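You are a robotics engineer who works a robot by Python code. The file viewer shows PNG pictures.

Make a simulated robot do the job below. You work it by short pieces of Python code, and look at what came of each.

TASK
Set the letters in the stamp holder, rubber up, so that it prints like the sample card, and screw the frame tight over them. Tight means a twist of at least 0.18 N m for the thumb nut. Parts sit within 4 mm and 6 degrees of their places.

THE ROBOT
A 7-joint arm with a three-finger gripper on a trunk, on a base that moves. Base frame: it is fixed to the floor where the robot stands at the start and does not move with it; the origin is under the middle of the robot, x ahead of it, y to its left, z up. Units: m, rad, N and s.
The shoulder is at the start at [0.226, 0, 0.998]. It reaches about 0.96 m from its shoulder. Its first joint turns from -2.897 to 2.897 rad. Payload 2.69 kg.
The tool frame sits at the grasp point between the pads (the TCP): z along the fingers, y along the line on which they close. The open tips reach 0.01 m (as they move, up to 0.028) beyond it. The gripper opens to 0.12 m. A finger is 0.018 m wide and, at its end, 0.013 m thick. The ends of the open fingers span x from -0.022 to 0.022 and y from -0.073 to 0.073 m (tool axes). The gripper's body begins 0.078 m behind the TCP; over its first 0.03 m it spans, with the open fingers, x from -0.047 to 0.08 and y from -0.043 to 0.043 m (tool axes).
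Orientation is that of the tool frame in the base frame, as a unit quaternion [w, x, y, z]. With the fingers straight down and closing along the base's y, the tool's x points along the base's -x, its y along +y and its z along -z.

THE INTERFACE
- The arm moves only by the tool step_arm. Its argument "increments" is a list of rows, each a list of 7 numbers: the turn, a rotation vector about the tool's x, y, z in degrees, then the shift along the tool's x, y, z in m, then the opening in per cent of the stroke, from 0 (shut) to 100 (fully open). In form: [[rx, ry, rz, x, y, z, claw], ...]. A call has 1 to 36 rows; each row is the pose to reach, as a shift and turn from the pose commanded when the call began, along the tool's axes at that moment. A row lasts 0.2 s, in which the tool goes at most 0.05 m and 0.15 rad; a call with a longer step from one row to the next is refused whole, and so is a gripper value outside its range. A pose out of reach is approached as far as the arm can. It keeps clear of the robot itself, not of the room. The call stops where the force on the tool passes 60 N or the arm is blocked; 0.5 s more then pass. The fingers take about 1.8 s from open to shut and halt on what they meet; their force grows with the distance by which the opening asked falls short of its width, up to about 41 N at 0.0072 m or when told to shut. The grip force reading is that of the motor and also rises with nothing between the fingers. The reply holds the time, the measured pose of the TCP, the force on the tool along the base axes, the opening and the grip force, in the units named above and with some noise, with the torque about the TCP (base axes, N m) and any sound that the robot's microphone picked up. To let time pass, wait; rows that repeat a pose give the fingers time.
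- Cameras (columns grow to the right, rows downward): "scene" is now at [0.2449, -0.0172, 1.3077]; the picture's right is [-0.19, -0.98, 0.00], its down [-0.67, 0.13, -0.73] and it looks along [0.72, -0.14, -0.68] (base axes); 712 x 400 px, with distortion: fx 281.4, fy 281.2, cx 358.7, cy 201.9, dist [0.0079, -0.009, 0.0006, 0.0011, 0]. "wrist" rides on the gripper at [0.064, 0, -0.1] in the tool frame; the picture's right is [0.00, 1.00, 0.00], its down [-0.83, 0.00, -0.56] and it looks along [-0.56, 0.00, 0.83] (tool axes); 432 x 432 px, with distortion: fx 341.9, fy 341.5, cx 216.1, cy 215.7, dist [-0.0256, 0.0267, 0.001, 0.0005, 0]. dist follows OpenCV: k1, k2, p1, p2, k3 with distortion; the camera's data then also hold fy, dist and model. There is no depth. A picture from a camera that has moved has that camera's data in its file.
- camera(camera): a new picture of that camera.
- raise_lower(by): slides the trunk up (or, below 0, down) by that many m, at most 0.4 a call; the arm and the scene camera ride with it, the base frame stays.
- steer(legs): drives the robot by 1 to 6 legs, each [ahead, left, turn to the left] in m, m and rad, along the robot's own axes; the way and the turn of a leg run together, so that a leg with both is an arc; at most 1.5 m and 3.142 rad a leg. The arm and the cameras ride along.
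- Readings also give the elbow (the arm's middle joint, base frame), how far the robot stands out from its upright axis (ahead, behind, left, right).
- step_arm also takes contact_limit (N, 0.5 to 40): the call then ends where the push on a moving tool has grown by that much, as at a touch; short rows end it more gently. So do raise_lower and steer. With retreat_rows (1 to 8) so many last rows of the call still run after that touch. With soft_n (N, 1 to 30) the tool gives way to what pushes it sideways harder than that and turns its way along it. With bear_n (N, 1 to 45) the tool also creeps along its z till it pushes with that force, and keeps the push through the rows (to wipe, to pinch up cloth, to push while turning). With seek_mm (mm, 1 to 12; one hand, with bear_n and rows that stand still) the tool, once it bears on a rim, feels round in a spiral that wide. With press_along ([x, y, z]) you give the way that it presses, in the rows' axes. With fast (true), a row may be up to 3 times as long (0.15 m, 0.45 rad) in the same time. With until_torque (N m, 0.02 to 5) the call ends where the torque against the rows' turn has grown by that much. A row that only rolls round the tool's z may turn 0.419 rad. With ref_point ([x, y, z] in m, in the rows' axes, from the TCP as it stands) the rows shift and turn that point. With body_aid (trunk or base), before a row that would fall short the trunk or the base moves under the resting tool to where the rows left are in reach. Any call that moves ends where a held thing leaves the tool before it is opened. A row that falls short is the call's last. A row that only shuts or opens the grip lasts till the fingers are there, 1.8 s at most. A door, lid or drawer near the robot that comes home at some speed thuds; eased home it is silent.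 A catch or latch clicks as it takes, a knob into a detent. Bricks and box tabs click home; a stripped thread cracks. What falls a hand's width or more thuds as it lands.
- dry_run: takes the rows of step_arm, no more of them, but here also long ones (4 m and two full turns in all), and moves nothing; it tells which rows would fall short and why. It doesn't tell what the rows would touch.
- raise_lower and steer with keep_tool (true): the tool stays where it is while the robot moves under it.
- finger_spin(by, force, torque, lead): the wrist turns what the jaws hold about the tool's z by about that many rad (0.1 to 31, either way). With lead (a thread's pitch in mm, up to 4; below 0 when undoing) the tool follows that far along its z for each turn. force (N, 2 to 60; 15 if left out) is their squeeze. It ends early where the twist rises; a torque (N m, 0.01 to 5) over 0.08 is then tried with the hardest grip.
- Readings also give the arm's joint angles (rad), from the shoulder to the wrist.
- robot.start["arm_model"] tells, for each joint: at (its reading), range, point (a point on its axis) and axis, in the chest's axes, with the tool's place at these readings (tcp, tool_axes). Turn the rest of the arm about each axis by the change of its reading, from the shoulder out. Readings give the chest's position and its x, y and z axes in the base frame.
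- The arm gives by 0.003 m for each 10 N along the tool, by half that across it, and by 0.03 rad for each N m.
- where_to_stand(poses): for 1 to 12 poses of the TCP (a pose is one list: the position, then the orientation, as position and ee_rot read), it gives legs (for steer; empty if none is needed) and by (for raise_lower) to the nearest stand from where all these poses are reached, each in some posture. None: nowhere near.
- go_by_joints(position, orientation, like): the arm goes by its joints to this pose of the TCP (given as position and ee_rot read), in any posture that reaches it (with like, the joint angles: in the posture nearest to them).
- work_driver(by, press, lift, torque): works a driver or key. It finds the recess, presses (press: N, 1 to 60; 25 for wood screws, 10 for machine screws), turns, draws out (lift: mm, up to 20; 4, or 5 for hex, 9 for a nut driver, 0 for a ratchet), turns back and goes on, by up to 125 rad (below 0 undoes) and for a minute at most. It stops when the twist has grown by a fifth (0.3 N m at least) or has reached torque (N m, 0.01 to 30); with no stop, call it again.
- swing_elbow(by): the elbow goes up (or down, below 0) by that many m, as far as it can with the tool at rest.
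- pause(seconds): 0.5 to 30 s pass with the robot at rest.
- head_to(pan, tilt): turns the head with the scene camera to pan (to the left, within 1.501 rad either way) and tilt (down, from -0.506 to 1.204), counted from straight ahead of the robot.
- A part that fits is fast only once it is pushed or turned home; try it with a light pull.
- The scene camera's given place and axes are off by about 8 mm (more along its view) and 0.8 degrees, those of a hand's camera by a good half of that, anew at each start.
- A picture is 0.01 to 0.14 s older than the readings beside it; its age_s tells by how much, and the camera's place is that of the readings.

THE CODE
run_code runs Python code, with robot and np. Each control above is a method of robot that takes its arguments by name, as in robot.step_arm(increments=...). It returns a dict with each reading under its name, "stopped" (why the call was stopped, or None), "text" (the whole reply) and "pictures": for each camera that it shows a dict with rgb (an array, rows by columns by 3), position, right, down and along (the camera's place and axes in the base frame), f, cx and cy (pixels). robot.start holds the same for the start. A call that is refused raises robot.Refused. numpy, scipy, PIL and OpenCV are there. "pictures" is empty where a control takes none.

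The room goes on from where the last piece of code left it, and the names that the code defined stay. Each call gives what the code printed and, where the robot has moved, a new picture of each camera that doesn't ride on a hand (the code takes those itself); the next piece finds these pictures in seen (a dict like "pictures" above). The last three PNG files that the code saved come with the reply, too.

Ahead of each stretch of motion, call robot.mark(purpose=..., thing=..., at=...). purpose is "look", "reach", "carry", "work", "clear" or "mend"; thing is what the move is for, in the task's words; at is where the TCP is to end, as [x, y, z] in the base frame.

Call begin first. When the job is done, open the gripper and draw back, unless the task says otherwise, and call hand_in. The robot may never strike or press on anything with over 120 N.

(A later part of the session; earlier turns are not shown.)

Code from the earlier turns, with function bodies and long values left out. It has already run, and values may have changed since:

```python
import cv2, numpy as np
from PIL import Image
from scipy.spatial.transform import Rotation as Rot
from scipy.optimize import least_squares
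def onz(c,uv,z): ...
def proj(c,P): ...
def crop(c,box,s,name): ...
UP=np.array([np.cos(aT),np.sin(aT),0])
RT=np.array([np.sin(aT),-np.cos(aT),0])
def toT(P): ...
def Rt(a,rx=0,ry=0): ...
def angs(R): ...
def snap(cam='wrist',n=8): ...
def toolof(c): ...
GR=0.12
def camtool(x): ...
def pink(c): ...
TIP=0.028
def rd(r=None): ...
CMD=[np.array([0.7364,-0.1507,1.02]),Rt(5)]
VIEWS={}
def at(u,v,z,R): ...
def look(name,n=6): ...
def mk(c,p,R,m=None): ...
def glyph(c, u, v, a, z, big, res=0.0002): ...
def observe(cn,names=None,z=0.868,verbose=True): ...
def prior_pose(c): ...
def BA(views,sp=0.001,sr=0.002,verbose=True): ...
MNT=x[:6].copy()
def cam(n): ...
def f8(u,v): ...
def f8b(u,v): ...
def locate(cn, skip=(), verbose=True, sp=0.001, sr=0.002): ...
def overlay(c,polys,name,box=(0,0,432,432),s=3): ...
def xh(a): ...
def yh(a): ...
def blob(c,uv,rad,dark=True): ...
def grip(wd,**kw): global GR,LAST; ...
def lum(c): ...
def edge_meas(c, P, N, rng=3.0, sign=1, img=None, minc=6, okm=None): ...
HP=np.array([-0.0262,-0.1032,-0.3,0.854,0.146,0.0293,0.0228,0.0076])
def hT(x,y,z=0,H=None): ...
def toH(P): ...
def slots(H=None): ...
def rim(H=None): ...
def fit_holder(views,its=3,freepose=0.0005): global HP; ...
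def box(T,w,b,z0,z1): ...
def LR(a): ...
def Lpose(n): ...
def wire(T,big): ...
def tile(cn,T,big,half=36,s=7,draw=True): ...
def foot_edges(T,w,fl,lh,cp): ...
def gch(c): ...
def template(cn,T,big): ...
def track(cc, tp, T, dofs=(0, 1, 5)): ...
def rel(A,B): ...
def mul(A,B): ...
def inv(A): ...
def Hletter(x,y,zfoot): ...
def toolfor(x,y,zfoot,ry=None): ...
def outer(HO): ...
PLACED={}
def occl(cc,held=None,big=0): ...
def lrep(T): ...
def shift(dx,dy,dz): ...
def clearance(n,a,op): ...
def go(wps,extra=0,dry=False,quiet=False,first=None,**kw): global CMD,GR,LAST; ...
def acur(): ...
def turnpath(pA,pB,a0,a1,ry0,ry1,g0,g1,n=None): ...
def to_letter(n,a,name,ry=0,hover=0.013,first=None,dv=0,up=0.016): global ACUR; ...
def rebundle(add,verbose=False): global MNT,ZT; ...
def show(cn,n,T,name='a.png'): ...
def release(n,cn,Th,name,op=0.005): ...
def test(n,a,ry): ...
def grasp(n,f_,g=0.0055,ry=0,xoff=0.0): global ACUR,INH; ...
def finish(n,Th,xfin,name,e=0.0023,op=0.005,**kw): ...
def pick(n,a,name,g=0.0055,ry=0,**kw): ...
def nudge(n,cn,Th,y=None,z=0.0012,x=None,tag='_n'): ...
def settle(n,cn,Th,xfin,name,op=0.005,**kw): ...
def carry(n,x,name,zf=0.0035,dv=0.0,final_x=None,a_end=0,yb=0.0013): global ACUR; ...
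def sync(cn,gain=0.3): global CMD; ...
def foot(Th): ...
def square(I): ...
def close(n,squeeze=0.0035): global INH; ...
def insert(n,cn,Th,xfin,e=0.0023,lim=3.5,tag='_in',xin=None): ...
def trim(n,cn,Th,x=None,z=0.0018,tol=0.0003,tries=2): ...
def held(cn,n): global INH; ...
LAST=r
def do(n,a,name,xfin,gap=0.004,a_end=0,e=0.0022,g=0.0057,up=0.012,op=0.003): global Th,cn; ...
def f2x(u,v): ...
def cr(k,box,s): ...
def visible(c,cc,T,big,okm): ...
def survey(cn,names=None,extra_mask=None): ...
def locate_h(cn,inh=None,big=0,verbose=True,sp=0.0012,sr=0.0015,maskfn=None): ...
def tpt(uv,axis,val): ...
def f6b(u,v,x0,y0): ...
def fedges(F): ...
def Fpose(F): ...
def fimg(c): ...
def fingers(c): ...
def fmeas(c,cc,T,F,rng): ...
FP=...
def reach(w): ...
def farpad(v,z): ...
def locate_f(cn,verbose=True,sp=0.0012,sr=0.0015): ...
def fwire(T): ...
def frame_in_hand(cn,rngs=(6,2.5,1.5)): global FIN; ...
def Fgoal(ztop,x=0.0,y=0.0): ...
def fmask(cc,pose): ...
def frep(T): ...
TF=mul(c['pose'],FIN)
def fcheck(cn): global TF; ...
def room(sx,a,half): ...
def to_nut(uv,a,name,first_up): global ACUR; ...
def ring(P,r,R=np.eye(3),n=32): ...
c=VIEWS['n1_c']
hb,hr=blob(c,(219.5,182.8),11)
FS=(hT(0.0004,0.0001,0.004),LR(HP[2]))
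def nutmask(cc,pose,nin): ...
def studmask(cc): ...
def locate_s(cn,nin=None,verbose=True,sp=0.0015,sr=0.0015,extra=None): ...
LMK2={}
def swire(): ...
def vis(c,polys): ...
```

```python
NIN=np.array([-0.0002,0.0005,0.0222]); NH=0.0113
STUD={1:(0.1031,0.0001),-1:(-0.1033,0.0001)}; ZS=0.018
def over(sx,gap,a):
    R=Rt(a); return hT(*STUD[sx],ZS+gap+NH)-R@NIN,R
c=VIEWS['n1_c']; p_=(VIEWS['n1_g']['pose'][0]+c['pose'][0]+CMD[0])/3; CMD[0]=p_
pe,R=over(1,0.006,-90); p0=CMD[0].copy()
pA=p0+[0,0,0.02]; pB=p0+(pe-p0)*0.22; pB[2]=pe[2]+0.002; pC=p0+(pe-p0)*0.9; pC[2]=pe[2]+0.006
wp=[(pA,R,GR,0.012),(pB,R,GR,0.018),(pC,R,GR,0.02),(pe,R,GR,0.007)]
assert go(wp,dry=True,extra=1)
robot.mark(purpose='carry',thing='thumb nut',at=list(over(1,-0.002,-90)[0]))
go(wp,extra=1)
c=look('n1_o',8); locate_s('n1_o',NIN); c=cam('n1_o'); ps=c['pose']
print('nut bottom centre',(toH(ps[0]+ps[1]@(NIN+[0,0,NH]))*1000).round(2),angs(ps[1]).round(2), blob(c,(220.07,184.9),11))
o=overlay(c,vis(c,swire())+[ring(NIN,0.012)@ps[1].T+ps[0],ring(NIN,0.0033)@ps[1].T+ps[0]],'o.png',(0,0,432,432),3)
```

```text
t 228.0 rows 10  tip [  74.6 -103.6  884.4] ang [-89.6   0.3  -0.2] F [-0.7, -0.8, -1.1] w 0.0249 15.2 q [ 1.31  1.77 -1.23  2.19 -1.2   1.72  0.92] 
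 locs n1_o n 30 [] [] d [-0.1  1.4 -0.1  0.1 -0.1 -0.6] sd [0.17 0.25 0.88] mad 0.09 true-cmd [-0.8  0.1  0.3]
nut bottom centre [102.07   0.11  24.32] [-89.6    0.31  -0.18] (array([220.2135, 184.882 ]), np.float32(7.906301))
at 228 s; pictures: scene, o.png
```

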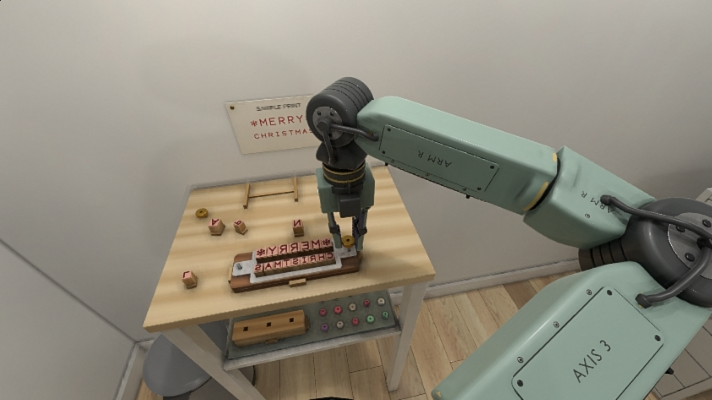

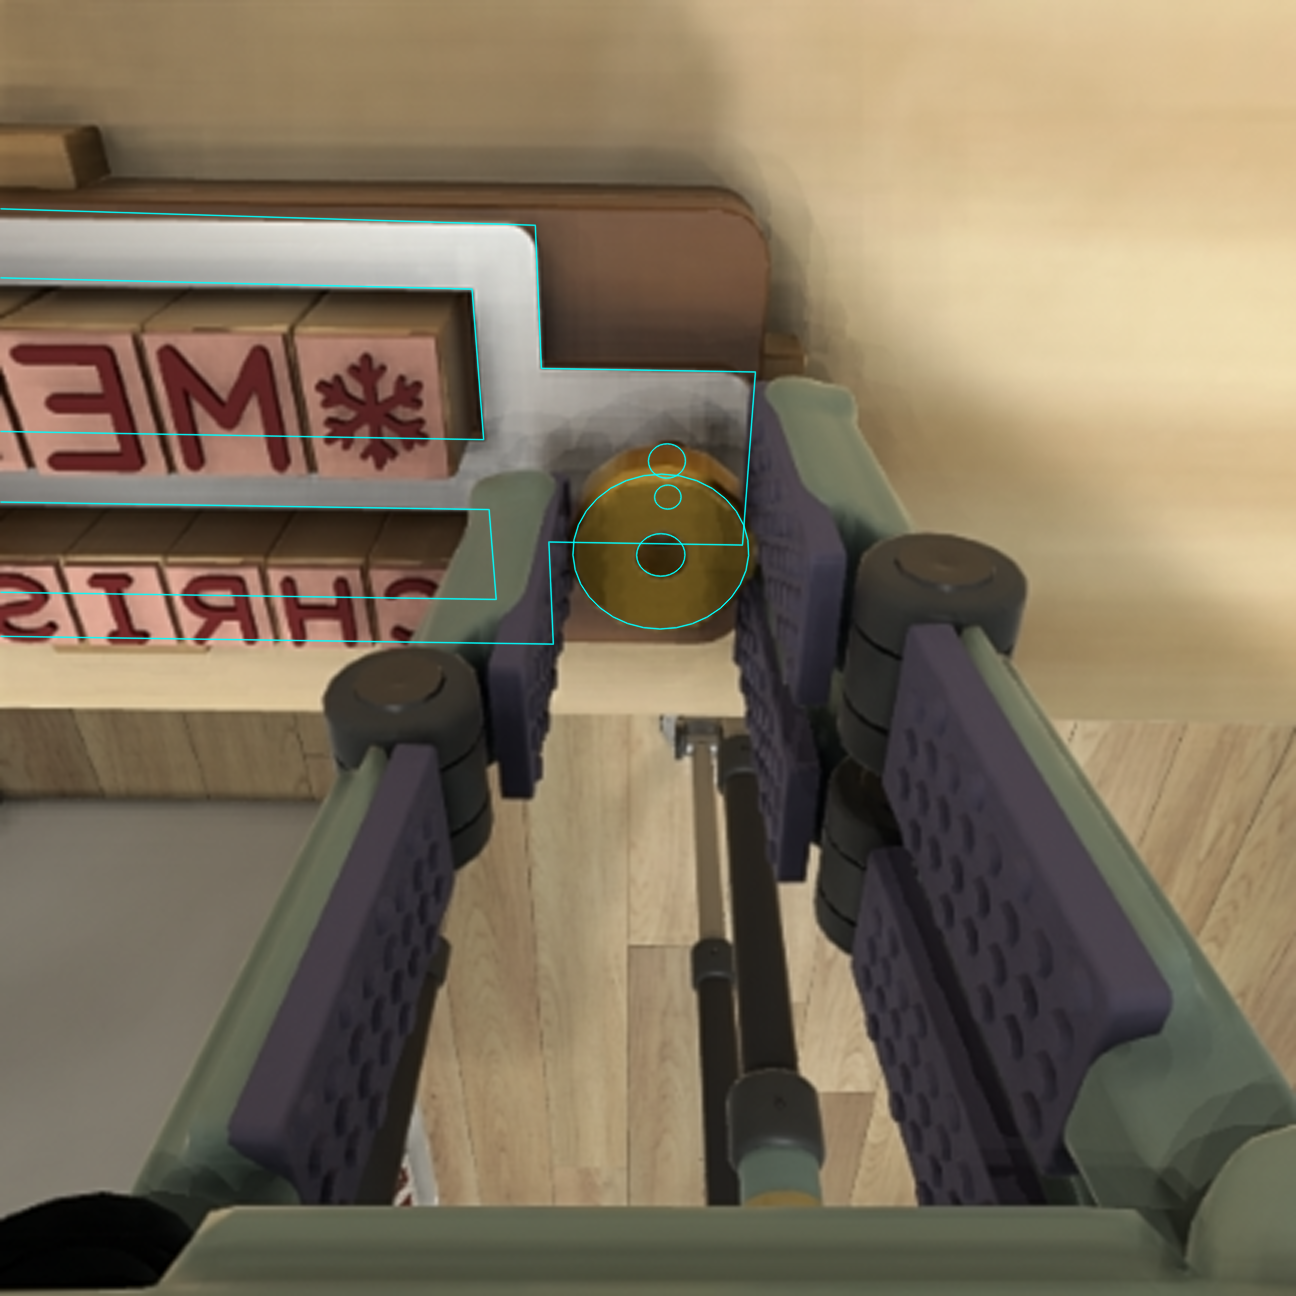

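```python
def nrep(cn):
    ps=VIEWS[cn]['pose']; nb=toH(ps[0]+ps[1]@(NIN+[0,0,NH])); print(cn,'nut bottom centre',(nb*1000).round(2),angs(ps[1]).round(2)); return nb
nb=nrep('n1_o'); sync('n1_o',0)
go([(shift(STUD[1][0]-nb[0],STUD[1][1]-nb[1],ZS+0.001-nb[2]),CMD[1],GR,0.003)],extra=2,contact_limit=3)
c=look('n1_o2',8); locate_s('n1_o2',NIN); nb=nrep('n1_o2'); c=cam('n1_o2'); ps=c['pose']; print(blob(c,(220.07,184.9),11))
o=overlay(c,vis(c,swire())+[ring(NIN,0.012)@ps[1].T+ps[0],ring(NIN,0.0033)@ps[1].T+ps[0]],'o.png',(0,40,300,240),4)
print(LAST['text'])
```

```text
n1_o nut bottom centre [102.07   0.11  24.32] [-89.6    0.31  -0.18]
t 228.9 rows 4  tip [  76.9 -104.5  879.1] ang [-89.7   0.3  -0.1] F [-0.1, 0.2, -0.6] w 0.0249 15.6 q [ 1.31  1.76 -1.24  2.2  -1.21  1.71  0.92] 
 locs n1_o2 n 29 [] [] d [-0.6  0.5 -0.2  0.  -0.  -0.3] sd [0.18 0.25 0.85] mad 0.08 true-cmd [ 0.5 -0.4 -0.1]
n1_o2 nut bottom centre [103.58  -0.21  18.9 ] [-89.73   0.26  -0.11]
(array([220.1721, 184.8389]), np.float32(7.932309))
t: 228.9
position: [0.6404, -0.1059, 0.9071]
ee_rot: [-0.004, 0.957, -0.289, -0.001]
force: [-0.1, 0.2, -0.6]
mean force: [0.18, -0.12, -0.15]
wrist_torque: [-0.01, 0.03, 0.01]
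gripper_width: 0.0249
gripper_force: 15.6
joint angles: [1.314, 1.765, -1.243, 2.199, -1.213, 1.712, 0.923]
elbow: [0.2952, -0.1972, 1.0773]
joints allow a turn about the tool's z of: [1.571, -4.014]
trunk travel left (down, up): [-0.576, 0.037]
robot x, y, heading: [0.196, 0.278, -0.602]
stands out: [0.669, 0.306, 0.306, 0.401]
chest position: [0.3023, 0.2047, 0.9986]
chest axes: [[0.8224, -0.569, 0.0], [0.569, 0.8224, 0.0], [0.0, 0.0, 1.0]]
head pan, tilt: [-0.192, 0.75]
at 229 s; pictures: scene, o.png
```

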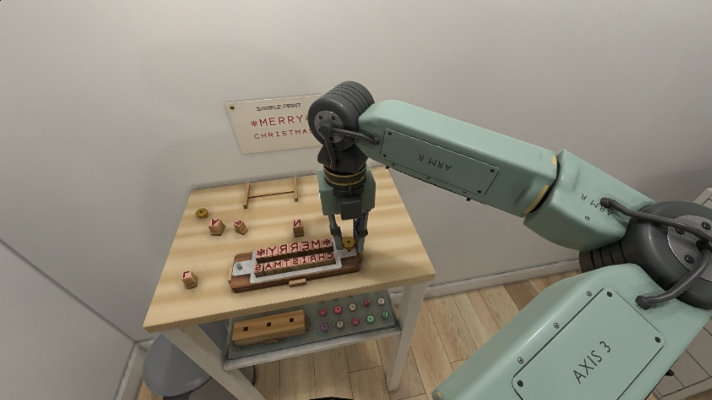

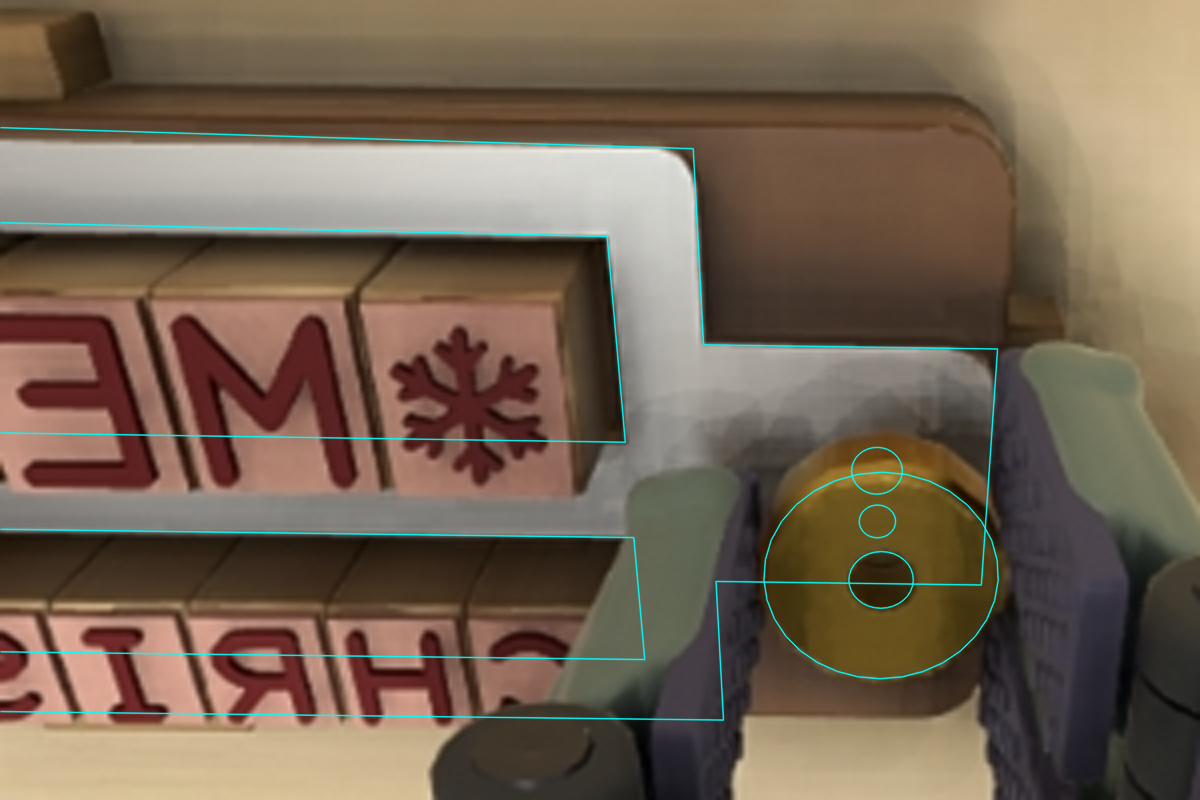

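```python
sync('n1_o2',0)
go([(shift(-0.0003,0.0002,-0.006),CMD[1],GR,0.001)],extra=1,contact_limit=3)
print(LAST['text'])
c=look('n1_on',8); locate_s('n1_on',NIN); nb=nrep('n1_on'); c=cam('n1_on'); ps=c['pose']; print(blob(c,(220.07,184.9),11))
crop(c,(108,100,324,316),4,'v.png')
```

```text
t 230.0 rows 9 STOP stopped in row 3: the force on the tool changed by as much as was aske tip [  75.9 -102.9  878.5] ang [-89.6   0.3  -0.2] F [0.0, 0.5, -0.1] w 0.0249 14.5 q [ 1.31  1.76 -1.25  2.2  -1.22  1.71  0.92] 
t: 230.0
position: [0.6422, -0.106, 0.9065]
ee_rot: [-0.004, 0.957, -0.289, -0.001]
force: [0.0, 0.5, -0.1]
wrist_torque: [0.03, 0.01, 0.0]
gripper_width: 0.0249
gripper_force: 14.5
joint angles: [1.314, 1.763, -1.246, 2.199, -1.216, 1.71, 0.922]
elbow: [0.2956, -0.195, 1.0793]
joints allow a turn about the tool's z of: [1.571, -4.014]
trunk travel left (down, up): [-0.576, 0.037]
robot x, y, heading: [0.196, 0.278, -0.602]
stands out: [0.67, 0.306, 0.306, 0.401]
chest position: [0.3023, 0.2047, 0.9986]
chest axes: [[0.8224, -0.569, 0.0], [0.569, 0.8224, 0.0], [0.0, 0.0, 1.0]]
head pan, tilt: [-0.192, 0.75]
stopped in row 3: the force on the tool changed by as much as was asked; the commanded pose now lies on the row's line, as far along as the tool got
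 locs n1_on n 29 [] [] d [-0.4  0.5 -0.1  0.  -0.1 -0.4] sd [0.17 0.26 0.84] mad 0.11 true-cmd [-0.4  0.5 -0.1]
n1_on nut bottom centre [103.66   0.67  18.27] [-89.67   0.26  -0.17]
(array([220.183 , 184.8551]), np.float32(7.9065733))
at 230 s; pictures: scene, v.png
```

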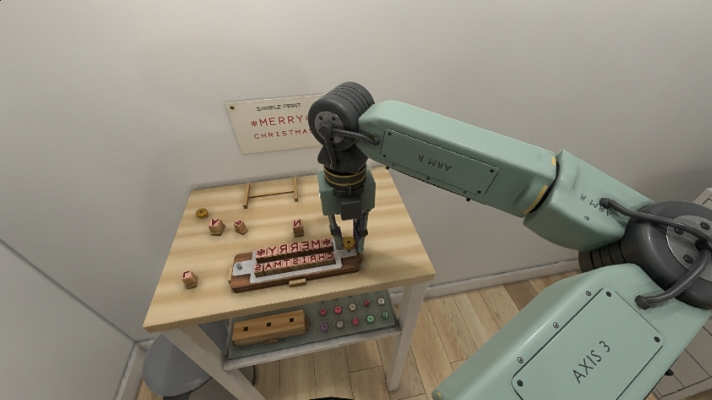

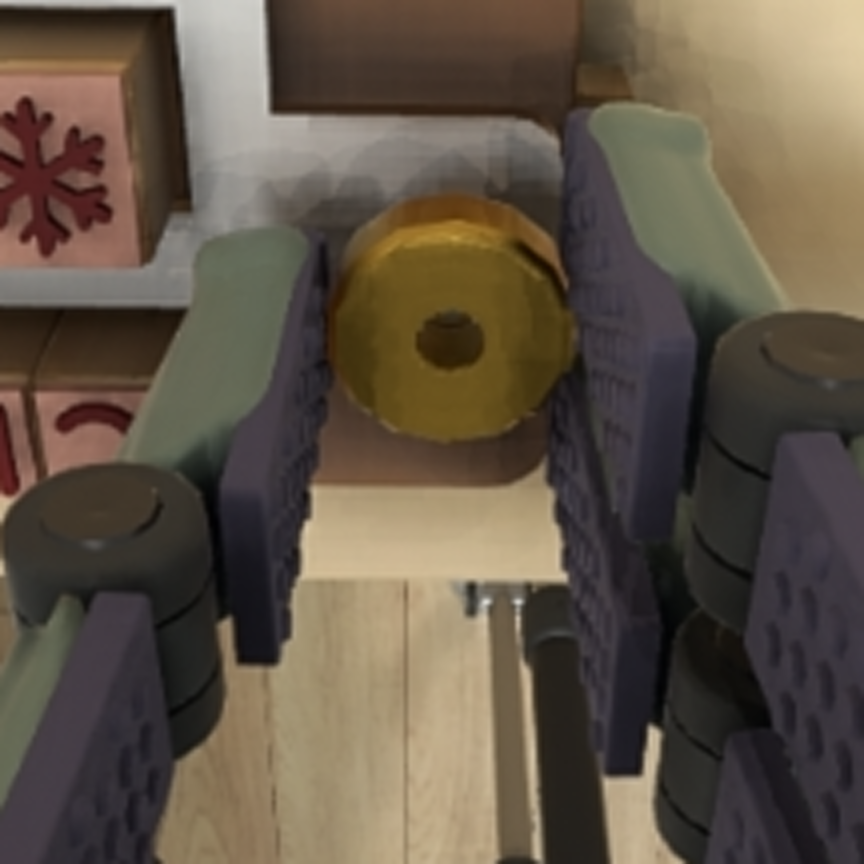

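```python
sync('n1_on',0)
R=CMD[1]; d=R.T@(shift(-0.0005,-0.0005,0)-CMD[0]); g=GR/1.2*1000
rows=[[0,0,0,float(d[0]),float(d[1]),0.0,g]]*6
r=robot.step_arm(increments=rows,bear_n=4); LAST=r; print(r['text'])
c=look('n1_b',8); locate_s('n1_b',NIN); nb=nrep('n1_b'); c=cam('n1_b'); print(blob(c,(220.07,184.9),11))
crop(c,(180,140,260,220),10,'v.png')
```

```text
t: 231.6
position: [0.6418, -0.1053, 0.9004]
ee_rot: [-0.004, 0.957, -0.289, -0.001]
force: [-0.8, -0.3, -0.9]
mean force: [-0.32, 0.19, 0.1]
wrist_torque: [-0.02, -0.02, 0.0]
gripper_width: 0.0249
gripper_force: 14.6
joint angles: [1.312, 1.758, -1.258, 2.206, -1.227, 1.703, 0.927]
elbow: [0.2968, -0.1945, 1.0763]
joints allow a turn about the tool's z of: [1.571, -4.014]
trunk travel left (down, up): [-0.576, 0.037]
robot x, y, heading: [0.196, 0.278, -0.602]
stands out: [0.67, 0.306, 0.306, 0.401]
chest position: [0.3023, 0.2047, 0.9986]
chest axes: [[0.8224, -0.569, 0.0], [0.569, 0.8224, 0.0], [0.0, 0.0, 1.0]]
head pan, tilt: [-0.192, 0.75]
 locs n1_b n 29 [] [] d [-0.1  0.4  0.   0.  -0.1 -0.5] sd [0.17 0.25 0.81] mad 0.11 true-cmd [-0.8 -0.2 -5.5]
n1_b nut bottom centre [102.85   0.53  12.82] [-89.7   0.3  -0.1]
(array([220.1838, 184.7345]), np.float32(7.899637))
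at 232 s; pictures: scene, v.png
```

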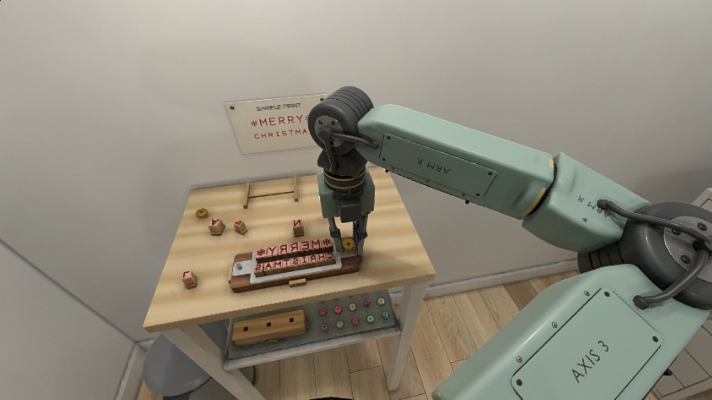

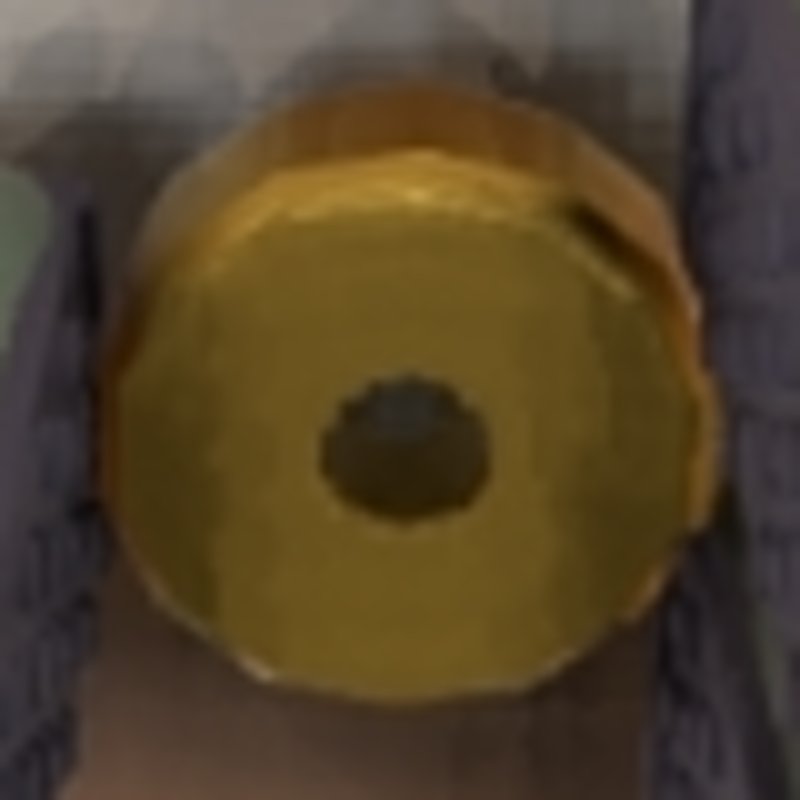

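```python
sync('n1_b',0)
rows=[[0,0,0,0,0,0.0,g]]*6
r=robot.step_arm(increments=rows,bear_n=4); LAST=r; print(r['text'])
c=look('n1_b2',8); locate_s('n1_b2',NIN); nb=nrep('n1_b2'); c=cam('n1_b2'); print(blob(c,(220.07,184.9),11))
crop(c,(108,100,324,316),4,'v.png')
```

```text
t: 233.1
position: [0.6423, -0.1066, 0.8963]
ee_rot: [-0.004, 0.957, -0.289, -0.001]
force: [0.1, -0.4, 1.8]
mean force: [-0.53, 0.11, 1.53]
wrist_torque: [-0.03, -0.02, 0.04]
gripper_width: 0.0243
gripper_force: 15.1
joint angles: [1.314, 1.754, -1.265, 2.211, -1.236, 1.698, 0.927]
elbow: [0.2938, -0.1908, 1.073]
joints allow a turn about the tool's z of: [1.571, -4.014]
trunk travel left (down, up): [-0.576, 0.037]
robot x, y, heading: [0.196, 0.278, -0.602]
stands out: [0.669, 0.306, 0.306, 0.401]
chest position: [0.3022, 0.2048, 0.9986]
chest axes: [[0.8224, -0.569, 0.0002], [0.569, 0.8224, 0.0], [-0.0002, 0.0001, 1.0]]
head pan, tilt: [-0.192, 0.75]
 locs n1_b2 n 28 [] [] d [-0.6 -0.7  0.5 -0.  -0.1 -0.7] sd [0.16 0.25 0.79] mad 0.11 true-cmd [-0.1 -0.7 -4.1]
n1_b2 nut bottom centre [102.76  -0.18   8.7 ] [-89.81   0.24  -0.11]
(array([220.342 , 185.9415]), np.float32(6.6468644))
at 233 s; pictures: scene, v.png
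```

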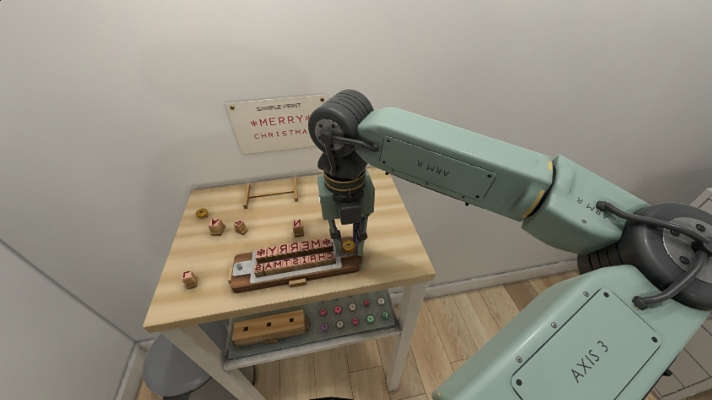

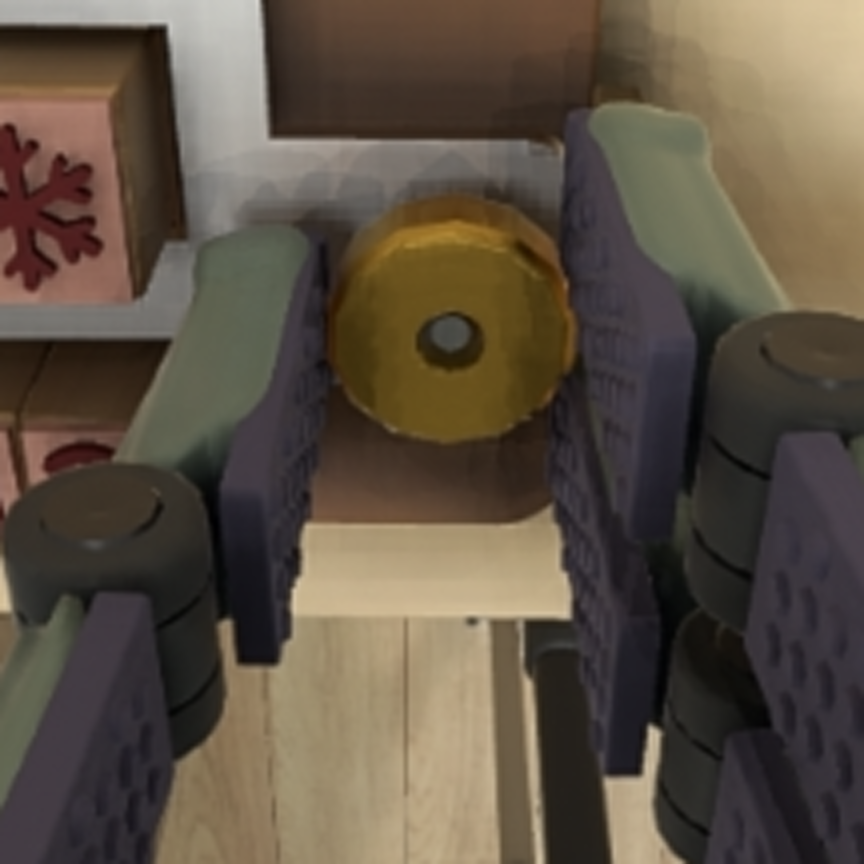

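```python
print([(a,room(1,a,3.1),room(1,a,4.8)) for a in range(30,-200,-15)])
sync('n1_b2',0)
ps=VIEWS['n1_b2']['pose']; print('tcp',(toH(ps[0]+ps[1][:,2]*0.025)*1000).round(2))
robot.mark(purpose='work',thing='thumb nut',at=list(CMD[0]-[0,0,0.0047]))
rows=[[0,0,0,0,0,0,g]]+[[0,0,86*k/11,0,0.0005*k/11,0,g] for k in range(1,12)]; rows+=[rows[-1]]*2
r=robot.step_arm(increments=rows,bear_n=4,until_torque=0.12); LAST=r; print(r['text'])
CMD=[rd()[0],Rt(-176)]; ACUR=-176
c=look('n1_t1',8); locate_s('n1_t1',NIN); nb=nrep('n1_t1'); c=cam('n1_t1'); ps=c['pose']
o=overlay(c,[ring(NIN,0.012)@ps[1].T+ps[0],ring(NIN,0.0033)@ps[1].T+ps[0],ring(hT(*STUD[1],ZS),0.002)],'o.png',(0,0,432,432),3)
```

```text
[(30, np.float64(0.0), np.float64(0.0)), (15, np.float64(2.4), np.float64(1.9)), (0, np.float64(8.7), np.float64(8.7)), (-15, np.float64(13.2), np.float64(13.6)), (-30, np.float64(8.5), np.float64(7.6)), (-45, np.float64(4.1), np.float64(2.9)), (-60, np.float64(3.2), np.float64(1.5)), (-75, np.float64(2.6), np.float64(2.1)), (-90, np.float64(2.5), np.float64(0.9)), (-105, np.float64(2.5), np.float64(0.8)), (-120, np.float64(1.9), np.float64(0.4)), (-135, np.float64(4.5), np.float64(3.3)), (-150, np.float64(8.9), np.float64(8.0)), (-165, np.float64(12.8), np.float64(13.2)), (-180, np.float64(8.3), np.float64(8.3)), (-195, np.float64(2.0), np.float64(1.5))]
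tcp [102.3    0.03  17.2 ]
t: 236.1
position: [0.6415, -0.1067, 0.8963]
ee_rot: [0.002, -0.499, 0.867, -0.001]
force: [1.3, -0.4, 2.9]
mean force: [0.53, -0.21, 4.76]
wrist_torque: [-0.01, -0.03, 0.02]
gripper_width: 0.0243
gripper_force: 14.3
joint angles: [1.382, 1.998, -1.374, 2.215, -1.114, 1.463, 2.34]
elbow: [0.2837, -0.1633, 1.1557]
joints allow a turn about the tool's z of: [0.0, -5.411]
trunk travel left (down, up): [-0.576, 0.037]
robot x, y, heading: [0.196, 0.278, -0.602]
stands out: [0.633, 0.306, 0.306, 0.39]
chest position: [0.3022, 0.2048, 0.9986]
chest axes: [[0.8224, -0.569, 0.0001], [0.569, 0.8224, -0.0001], [-0.0001, 0.0001, 1.0]]
head pan, tilt: [-0.192, 0.75]
 locs n1_t1 n 42 [] [] d [ 0.2  0.5  0.4  0.   0.2 -0.8] sd [0.28 0.19 0.32] mad 0.09 true-cmd [ 0.  -0.1  0.7]
n1_t1 nut bottom centre [102.92   0.21   8.4 ] [-176.22    0.2    -0.01]
at 236 s; pictures: scene, o.png
```

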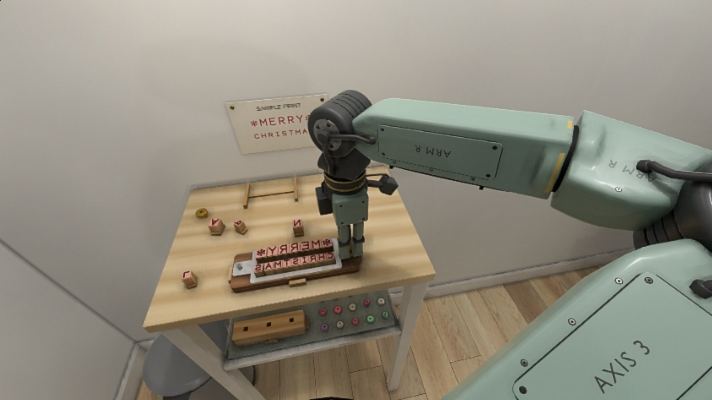

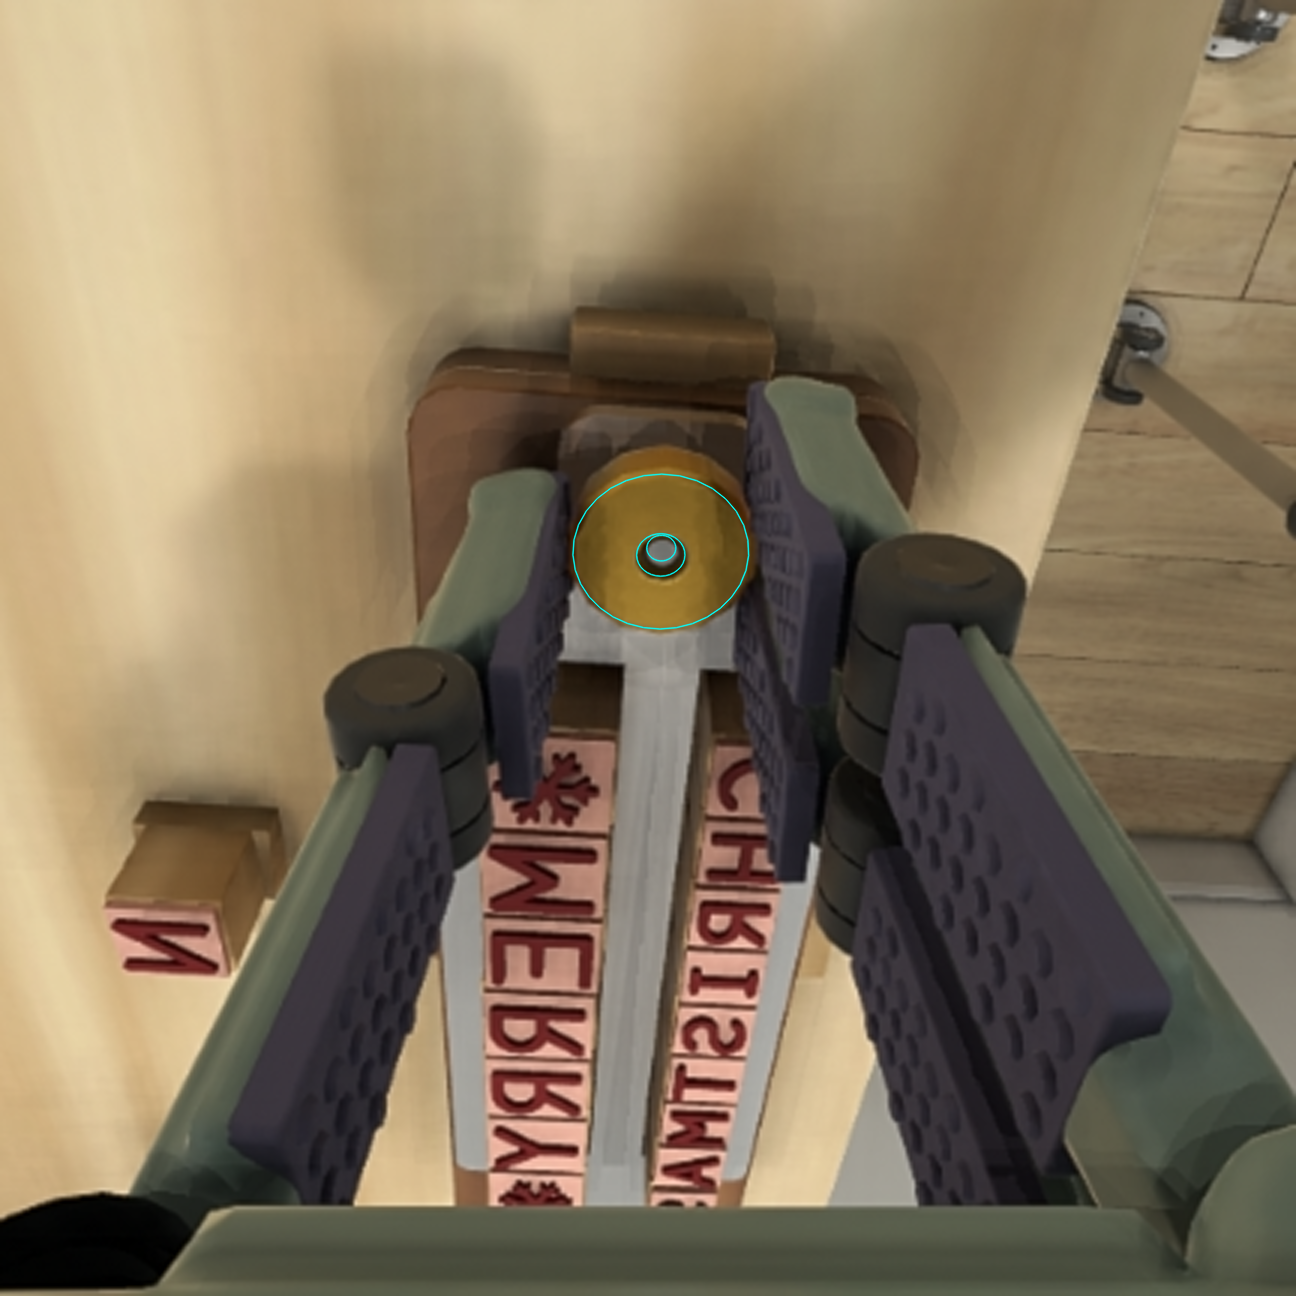

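```python
def rollrows(deg,g,step=23.5):
    s=abs(deg); n=max(1,int(np.ceil(s/step+0.9)))
    w=np.ones(n)
    if n>2: w[0]=0.6; w[-1]=0.5
    w=w/w.sum()*s; assert w.max()<=23.9,w
    return [[0,0,float(np.sign(deg)*x),0,0,0,g] for x in np.cumsum(w)]
def brief(tag,r):
    p,R=rd(r); print(tag,'t',r['t'],'STOP '+r['stopped'][:90] if r['stopped'] else '','tip',(toH(p+TIP*R[:,2])*1000).round(1),'a',angs(R).round(1),'F',r['force'],r.get('mean force'),'tq',r['wrist_torque'],'w',r['gripper_width'],r['gripper_force'],'J7',r['joint angles'][6],'elb',r['elbow'][2],[l for l in r['text'].split('\n') if 'sound' in l or 'heard' in l] or '')
GO_=0.0297/1.2*1000
def back(a1,wc=0.0213,d=None,**kw):
    # open a little, roll back to a1, (shift d in holder axes on the first row), close
    global ACUR,LAST,GR,CMD
    deg=-(a1-ACUR); rows=[[0,0,0,0,0,0,GO_]]
    sh=[0,0,0]
    if d is not None:
        sh=[float(x) for x in Rt(ACUR).T@(hT(*d)-hT(0,0,0))]; rows.append([0,0,-8.0]+sh+[GO_]); rr=rollrows(deg+8,GO_); rows+=[[0,0,x[2]-8]+sh+[GO_] for x in rr]
    else: rows+=rollrows(deg,GO_)
    rows+=[rows[-1]]; rows+=[rows[-1][:6]+[wc/1.2*1000]]
    r=robot.step_arm(increments=rows,**kw); LAST=r; GR=wc; brief('back',r)
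    ACUR=a1 if not r['stopped'] else float(angs(rd(r)[1])[0]); CMD=[rd(r)[0],Rt(ACUR)]; return r
def fwd(a1,step=23.5,**kw):
    global ACUR,LAST,CMD
    rows=rollrows(ACUR-a1,GR/1.2*1000,step)
    r=robot.step_arm(increments=rows,**kw); LAST=r; brief('fwd ',r)
    if r['stopped']:
        a_=float(angs(toolof(snap('wrist',6))[1])[0]); ACUR=a_+360*round((ACUR-a_)/360)
    else: ACUR=a1
    CMD=[rd(r)[0],Rt(ACUR)]; return r
def nutlook(cn,show=None):
    c=look(cn,8); locate_s(cn,NIN,verbose=False); ps=c['pose']; cc=cam(cn)
    print(' ',cn,'tip',(toH(ps[0]+ps[1][:,2]*TIP)*1000).round(2),angs(ps[1]).round(1),'n',len(c['dbg'][0]))
    if show: crop(c,(180,140,260,220),8,show)
    return c
r=back(-3)
nutlook('n1_s1','v1.png')
if not r['stopped']:
    r=fwd(-160,bear_n=3,until_torque=0.12)
    nutlook('n1_s2','v2.png')
```

```text
back t 239.5  tip [102.5   0.4  12.5] a [-2.7  0.2 -0.1] F [0.2, 0.6, -0.1] [0.07, 0.38, 0.06] tq [0.0, -0.01, 0.03] w 0.0246 14.7 J7 -0.595 elb 1.0771 
  n1_s1 tip [102.96  -0.67  11.43] [-2.8  0.1  0.1] n 36
fwd  t 241.7  tip [103.    1.   11.9] a [-160.     0.1    0.2] F [-0.5, 0.8, 3.3] None tq [0.0, 0.01, 0.0] w 0.0241 12.6 J7 2.049 elb 1.163 
  n1_s2 tip [103.85   0.27  11.3 ] [-160.     0.2    0.3] n 13
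at 242 s; pictures: scene, v1.png, v2.png
```

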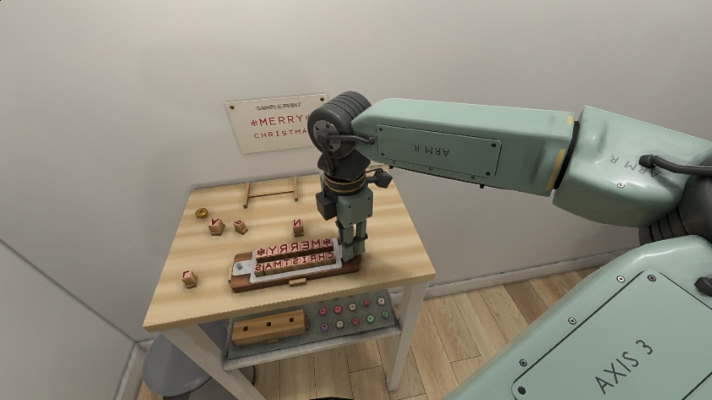

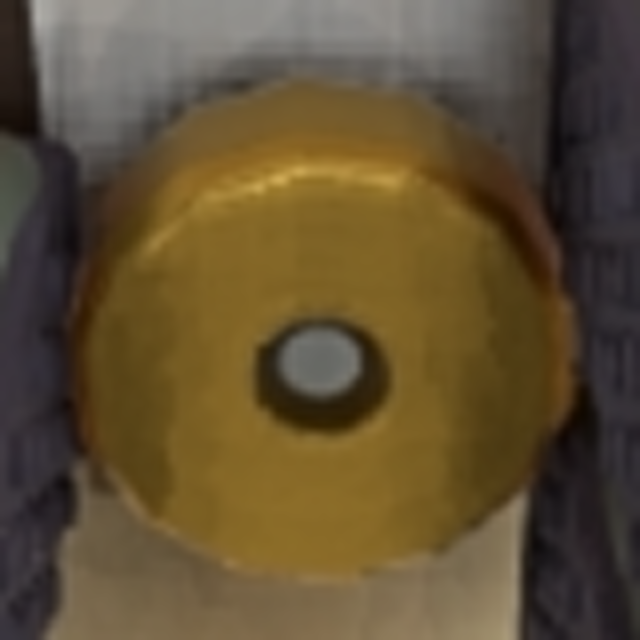

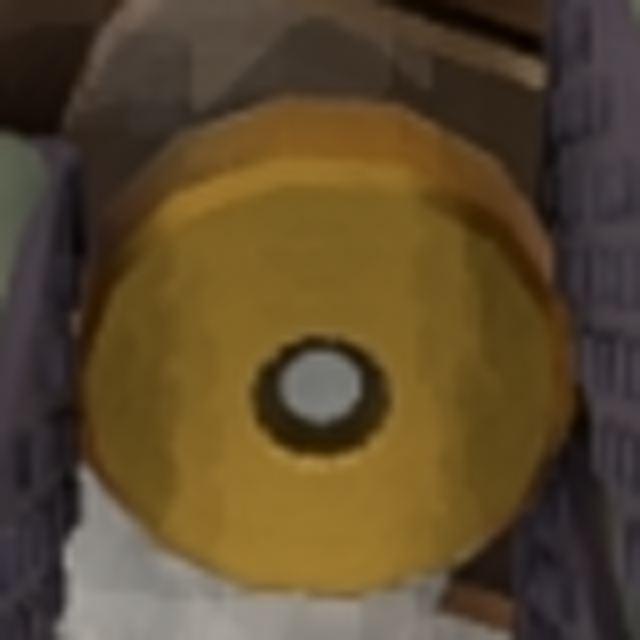

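```python
tiles=[]
for k in range(4):
    r=back(-3)
    if r['stopped']: break
    c=nutlook('n1_k%da'%k); tiles.append(np.clip(c['rgb'][140:220,180:260],0,255).astype(np.uint8))
    r=fwd(-160,until_torque=0.10)
    c=nutlook('n1_k%db'%k); tiles.append(np.clip(c['rgb'][140:220,180:260],0,255).astype(np.uint8))
    if r['stopped']: break
def sheet(tiles,name,s=5,nc=4):
    t=[cv2.resize(x,None,fx=s,fy=s,interpolation=cv2.INTER_CUBIC) for x in tiles]
    while len(t)%nc: t.append(np.zeros_like(t[0]))
    Image.fromarray(np.vstack([np.hstack(t[i:i+nc]) for i in range(0,len(t),nc)])).save(name)
sheet(tiles,'v.png')
```

```text
back t 244.9  tip [102.5   0.6  11.5] a [-2.9 -0.1  0.1] F [-1.7, 1.2, 0.3] [-0.56, 0.51, -0.01] tq [0.02, 0.07, 0.02] w 0.0243 9.5 J7 -0.586 elb 1.0702 
  n1_k0a tip [102.09  -0.66  10.02] [-2.9  0.1  0.1] n 30
fwd  t 246.9  tip [102.5   1.3   9.7] a [-160.2    0.2   -0. ] F [0.3, -0.8, 1.1] None tq [-0.03, 0.02, 0.02] w 0.0243 11.1 J7 2.103 elb 1.123 
  n1_k0b tip [103.37   0.32  10.34] [-160.1    0.2    0.1] n 14
back t 250.2  tip [102.8   0.9  10.2] a [-3.  -0.1 -0.1] F [-1.1, 0.7, 0.5] [-0.18, 0.35, -0.22] tq [-0.01, 0.01, -0.04] w 0.0243 11.5 J7 -0.586 elb 1.0724 
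  n1_k1a tip [102.43  -0.46  10.01] [-2.9  0.   0. ] n 30
fwd  t 252.2  tip [103.2   1.2   9.7] a [-160.     0.1    0.1] F [-0.5, 0.7, 0.7] None tq [-0.01, 0.04, 0.0] w 0.0238 10.2 J7 2.098 elb 1.1247 
  n1_k1b tip [104.19  -0.02  10.64] [-160.     0.1   -0.1] n 14
back t 255.3  tip [102.4   1.6  10. ] a [-2.7 -0.1 -0.1] F [-0.8, 0.0, -0.5] [-0.78, 0.57, -0.04] tq [-0.01, 0.03, 0.0] w 0.0243 12.0 J7 -0.576 elb 1.0652 
  n1_k2a tip [101.94  -0.57   9.77] [-2.8 -0.   0. ] n 28
fwd  t 257.4  tip [102.6   1.2   9.4] a [-160.     0.     0.2] F [-0.7, 0.4, -0.4] None tq [0.01, -0.02, -0.03] w 0.0243 11.5 J7 2.115 elb 1.1129 
  n1_k2b tip [103.35   0.49   9.89] [-160.     0.1    0.3] n 14
back t 261.3  tip [102.7  -0.3  10.6] a [-3.   0.1  0.2] F [-1.2, 0.2, -0.1] [-0.11, -0.11, 0.09] tq [0.02, 0.02, -0.02] w 0.0243 12.3 J7 -0.588 elb 1.0752 
  n1_k3a tip [102.23  -0.14  10.26] [-3.   0.1  0.2] n 30
fwd  t 263.3  tip [103.1   0.3  10.6] a [-160.     0.1    0.1] F [0.1, -0.5, 1.0] None tq [-0.06, 0.03, 0.01] w 0.0243 12.1 J7 2.094 elb 1.1261 
  n1_k3b tip [103.59  -0.12  10.36] [-160.     0.1    0.3] n 13
at 263 s; pictures: scene, v.png
```

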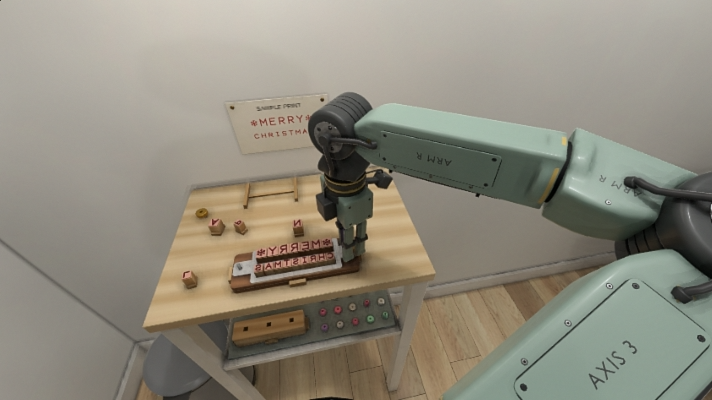

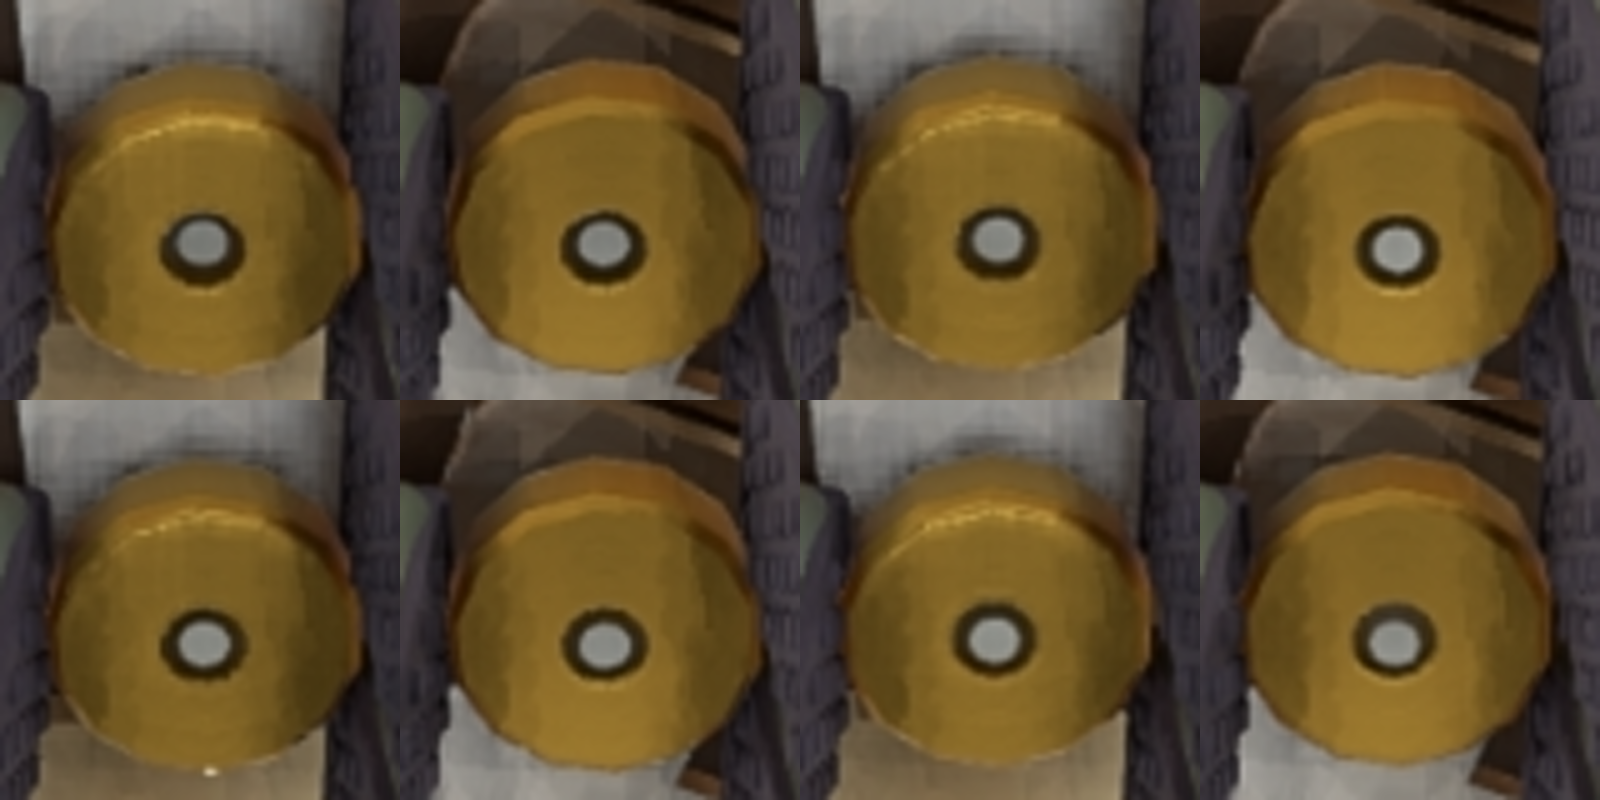

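```python
def tipoff(c):
    im=np.array(c['rgb'],np.float32); R_,G_,B_=im[...,0],im[...,1],im[...,2]
    yy,xx=np.mgrid[0:432,0:432]; m=(xx-220)**2+(yy-187)**2<13**2
    b=np.clip((B_-0.62*R_)/(np.percentile((B_-0.62*R_)[m],97)),0,1)*m*(B_>0.6*B_[m].max())
    t=np.array([(xx*b).sum(),(yy*b).sum()])/b.sum()
    return t
tiles=[]
for k in range(4,10):
    r=back(-3)
    if r['stopped']: break
    c=nutlook('n1_k%da'%k); tiles.append(np.clip(c['rgb'][140:220,180:260],0,255).astype(np.uint8))
    r=fwd(-160,until_torque=0.10)
    c=nutlook('n1_k%db'%k); tiles.append(np.clip(c['rgb'][140:220,180:260],0,255).astype(np.uint8))
    if r['stopped'] or abs(r['wrist_torque'][2])>0.09: break
print(r['text'])
sheet(tiles,'v.png')
```

```text
back t 266.4  tip [103.3   0.3  10.6] a [-2.8 -0.1 -0.1] F [-0.4, 0.1, 0.3] [-0.57, 0.17, 0.07] tq [0.02, 0.04, -0.02] w 0.0243 14.5 J7 -0.581 elb 1.0663 
  n1_k4a tip [102.88  -0.82   9.87] [-2.9  0.  -0.1] n 32
fwd  t 268.4  tip [102.9   1.2  10.7] a [-160.2    0.1   -0.1] F [2.1, 2.2, -0.1] None tq [-0.01, -0.12, 0.0] w 0.0243 14.6 J7 2.108 elb 1.115 
  n1_k4b tip [103.15   0.3   10.62] [-160.1    0.2    0. ] n 13
back t 271.8  tip [103.2   1.1  10.4] a [-3.1  0.1  0.1] F [-0.6, -0.4, 0.6] [-0.13, 0.17, -0.15] tq [0.0, -0.02, -0.03] w 0.0239 11.6 J7 -0.59 elb 1.0802 
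  n1_k5a tip [102.07   0.06   9.02] [-3.1  0.3  0.1] n 30
fwd  t 273.9  tip [102.6  -0.2   9. ] a [-160.1    0.2   -0.1] F [0.2, 1.4, -0.2] None tq [0.0, -0.01, -0.02] w 0.0239 11.8 J7 2.105 elb 1.1201 
  n1_k5b tip [103.88  -0.02   9.52] [-160.2    0.2    0. ] n 12
back t 277.2  tip [103.8  -0.1   9.5] a [-2.9  0.1  0.2] F [-0.6, 0.0, 0.5] [-0.26, 0.25, 0.01] tq [-0.03, -0.02, -0.04] w 0.0243 11.6 J7 -0.585 elb 1.0711 
  n1_k6a tip [102.76  -0.8    9.19] [-2.9  0.1  0.2] n 30
fwd  t 279.8  tip [102.3   0.9  11. ] a [-159.8    0.1   -0.2] F [-0.4, 0.4, 1.0] None tq [-0.03, 0.04, -0.03] w 0.0243 11.6 J7 2.098 elb 1.12 
  n1_k6b tip [103.36   0.52  10.17] [-159.8    0.2   -0.1] n 9
back t 283.8  tip [103.5   1.   12.1] a [-2.9  0.1  0.1] F [-2.4, -2.1, 3.0] [-0.46, 0.19, 0.18] tq [0.0, 0.08, -0.02] w 0.0243 11.8 J7 -0.586 elb 1.0726 
  n1_k7a tip [103.11  -0.27  10.63] [-3.  0.  0.] n 36
fwd  t 286.2  tip [103.7   0.8  11.6] a [-159.8    0.     0. ] F [-0.9, 0.0, 1.4] None tq [0.01, 0.03, 0.08] w 0.0244 13.9 J7 2.094 elb 1.1261 
  n1_k7b tip [104.7    0.39  11.4 ] [-159.9    0.1    0.1] n 13
back t 289.4  tip [103.7   0.6  10.1] a [-2.7 -0.1 -0.1] F [-1.1, -0.4, 0.4] [-0.67, 0.42, 0.04] tq [-0.06, -0.03, 0.0] w 0.0244 12.1 J7 -0.579 elb 1.0652 
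  n1_k8a tip [102.15  -0.49   9.57] [-2.7  0.   0.1] n 29
fwd  t 290.3 STOP stopped in row 3: the torque grew by the amount asked; the commanded pose is now the measu tip [103.1   0.5  10.3] a [-17.6   0.   -0.1] F [0.2, -0.2, 0.1] None tq [0.05, 0.02, -0.05] w 0.0244 14.1 J7 -0.332 elb 1.0727 
  n1_k8b tip [101.77  -0.28   9.56] [-17.7   0.2   0.1] n 36
t: 290.3
position: [0.6414, -0.1066, 0.8934]
ee_rot: [0.0, 0.944, 0.331, -0.001]
force: [0.2, -0.2, 0.1]
wrist_torque: [0.05, 0.02, -0.05]
gripper_width: 0.0244
gripper_force: 14.1
joint angles: [1.314, 1.758, -1.272, 2.213, -1.239, 1.691, -0.332]
elbow: [0.2952, -0.1934, 1.0727]
joints allow a turn about the tool's z of: [1.571, -2.618]
trunk travel left (down, up): [-0.574, 0.039]
robot x, y, heading: [0.196, 0.278, -0.602]
stands out: [0.633, 0.306, 0.306, 0.401]
chest position: [0.3007, 0.2045, 0.9974]
chest axes: [[0.8223, -0.5691, 0.0], [0.5691, 0.8223, -0.0002], [0.0001, 0.0001, 1.0]]
head pan, tilt: [-0.192, 0.75]
stopped in row 3: the torque grew by the amount asked; the commanded pose is now the measured one
at 290 s; pictures: scene, v.png
```

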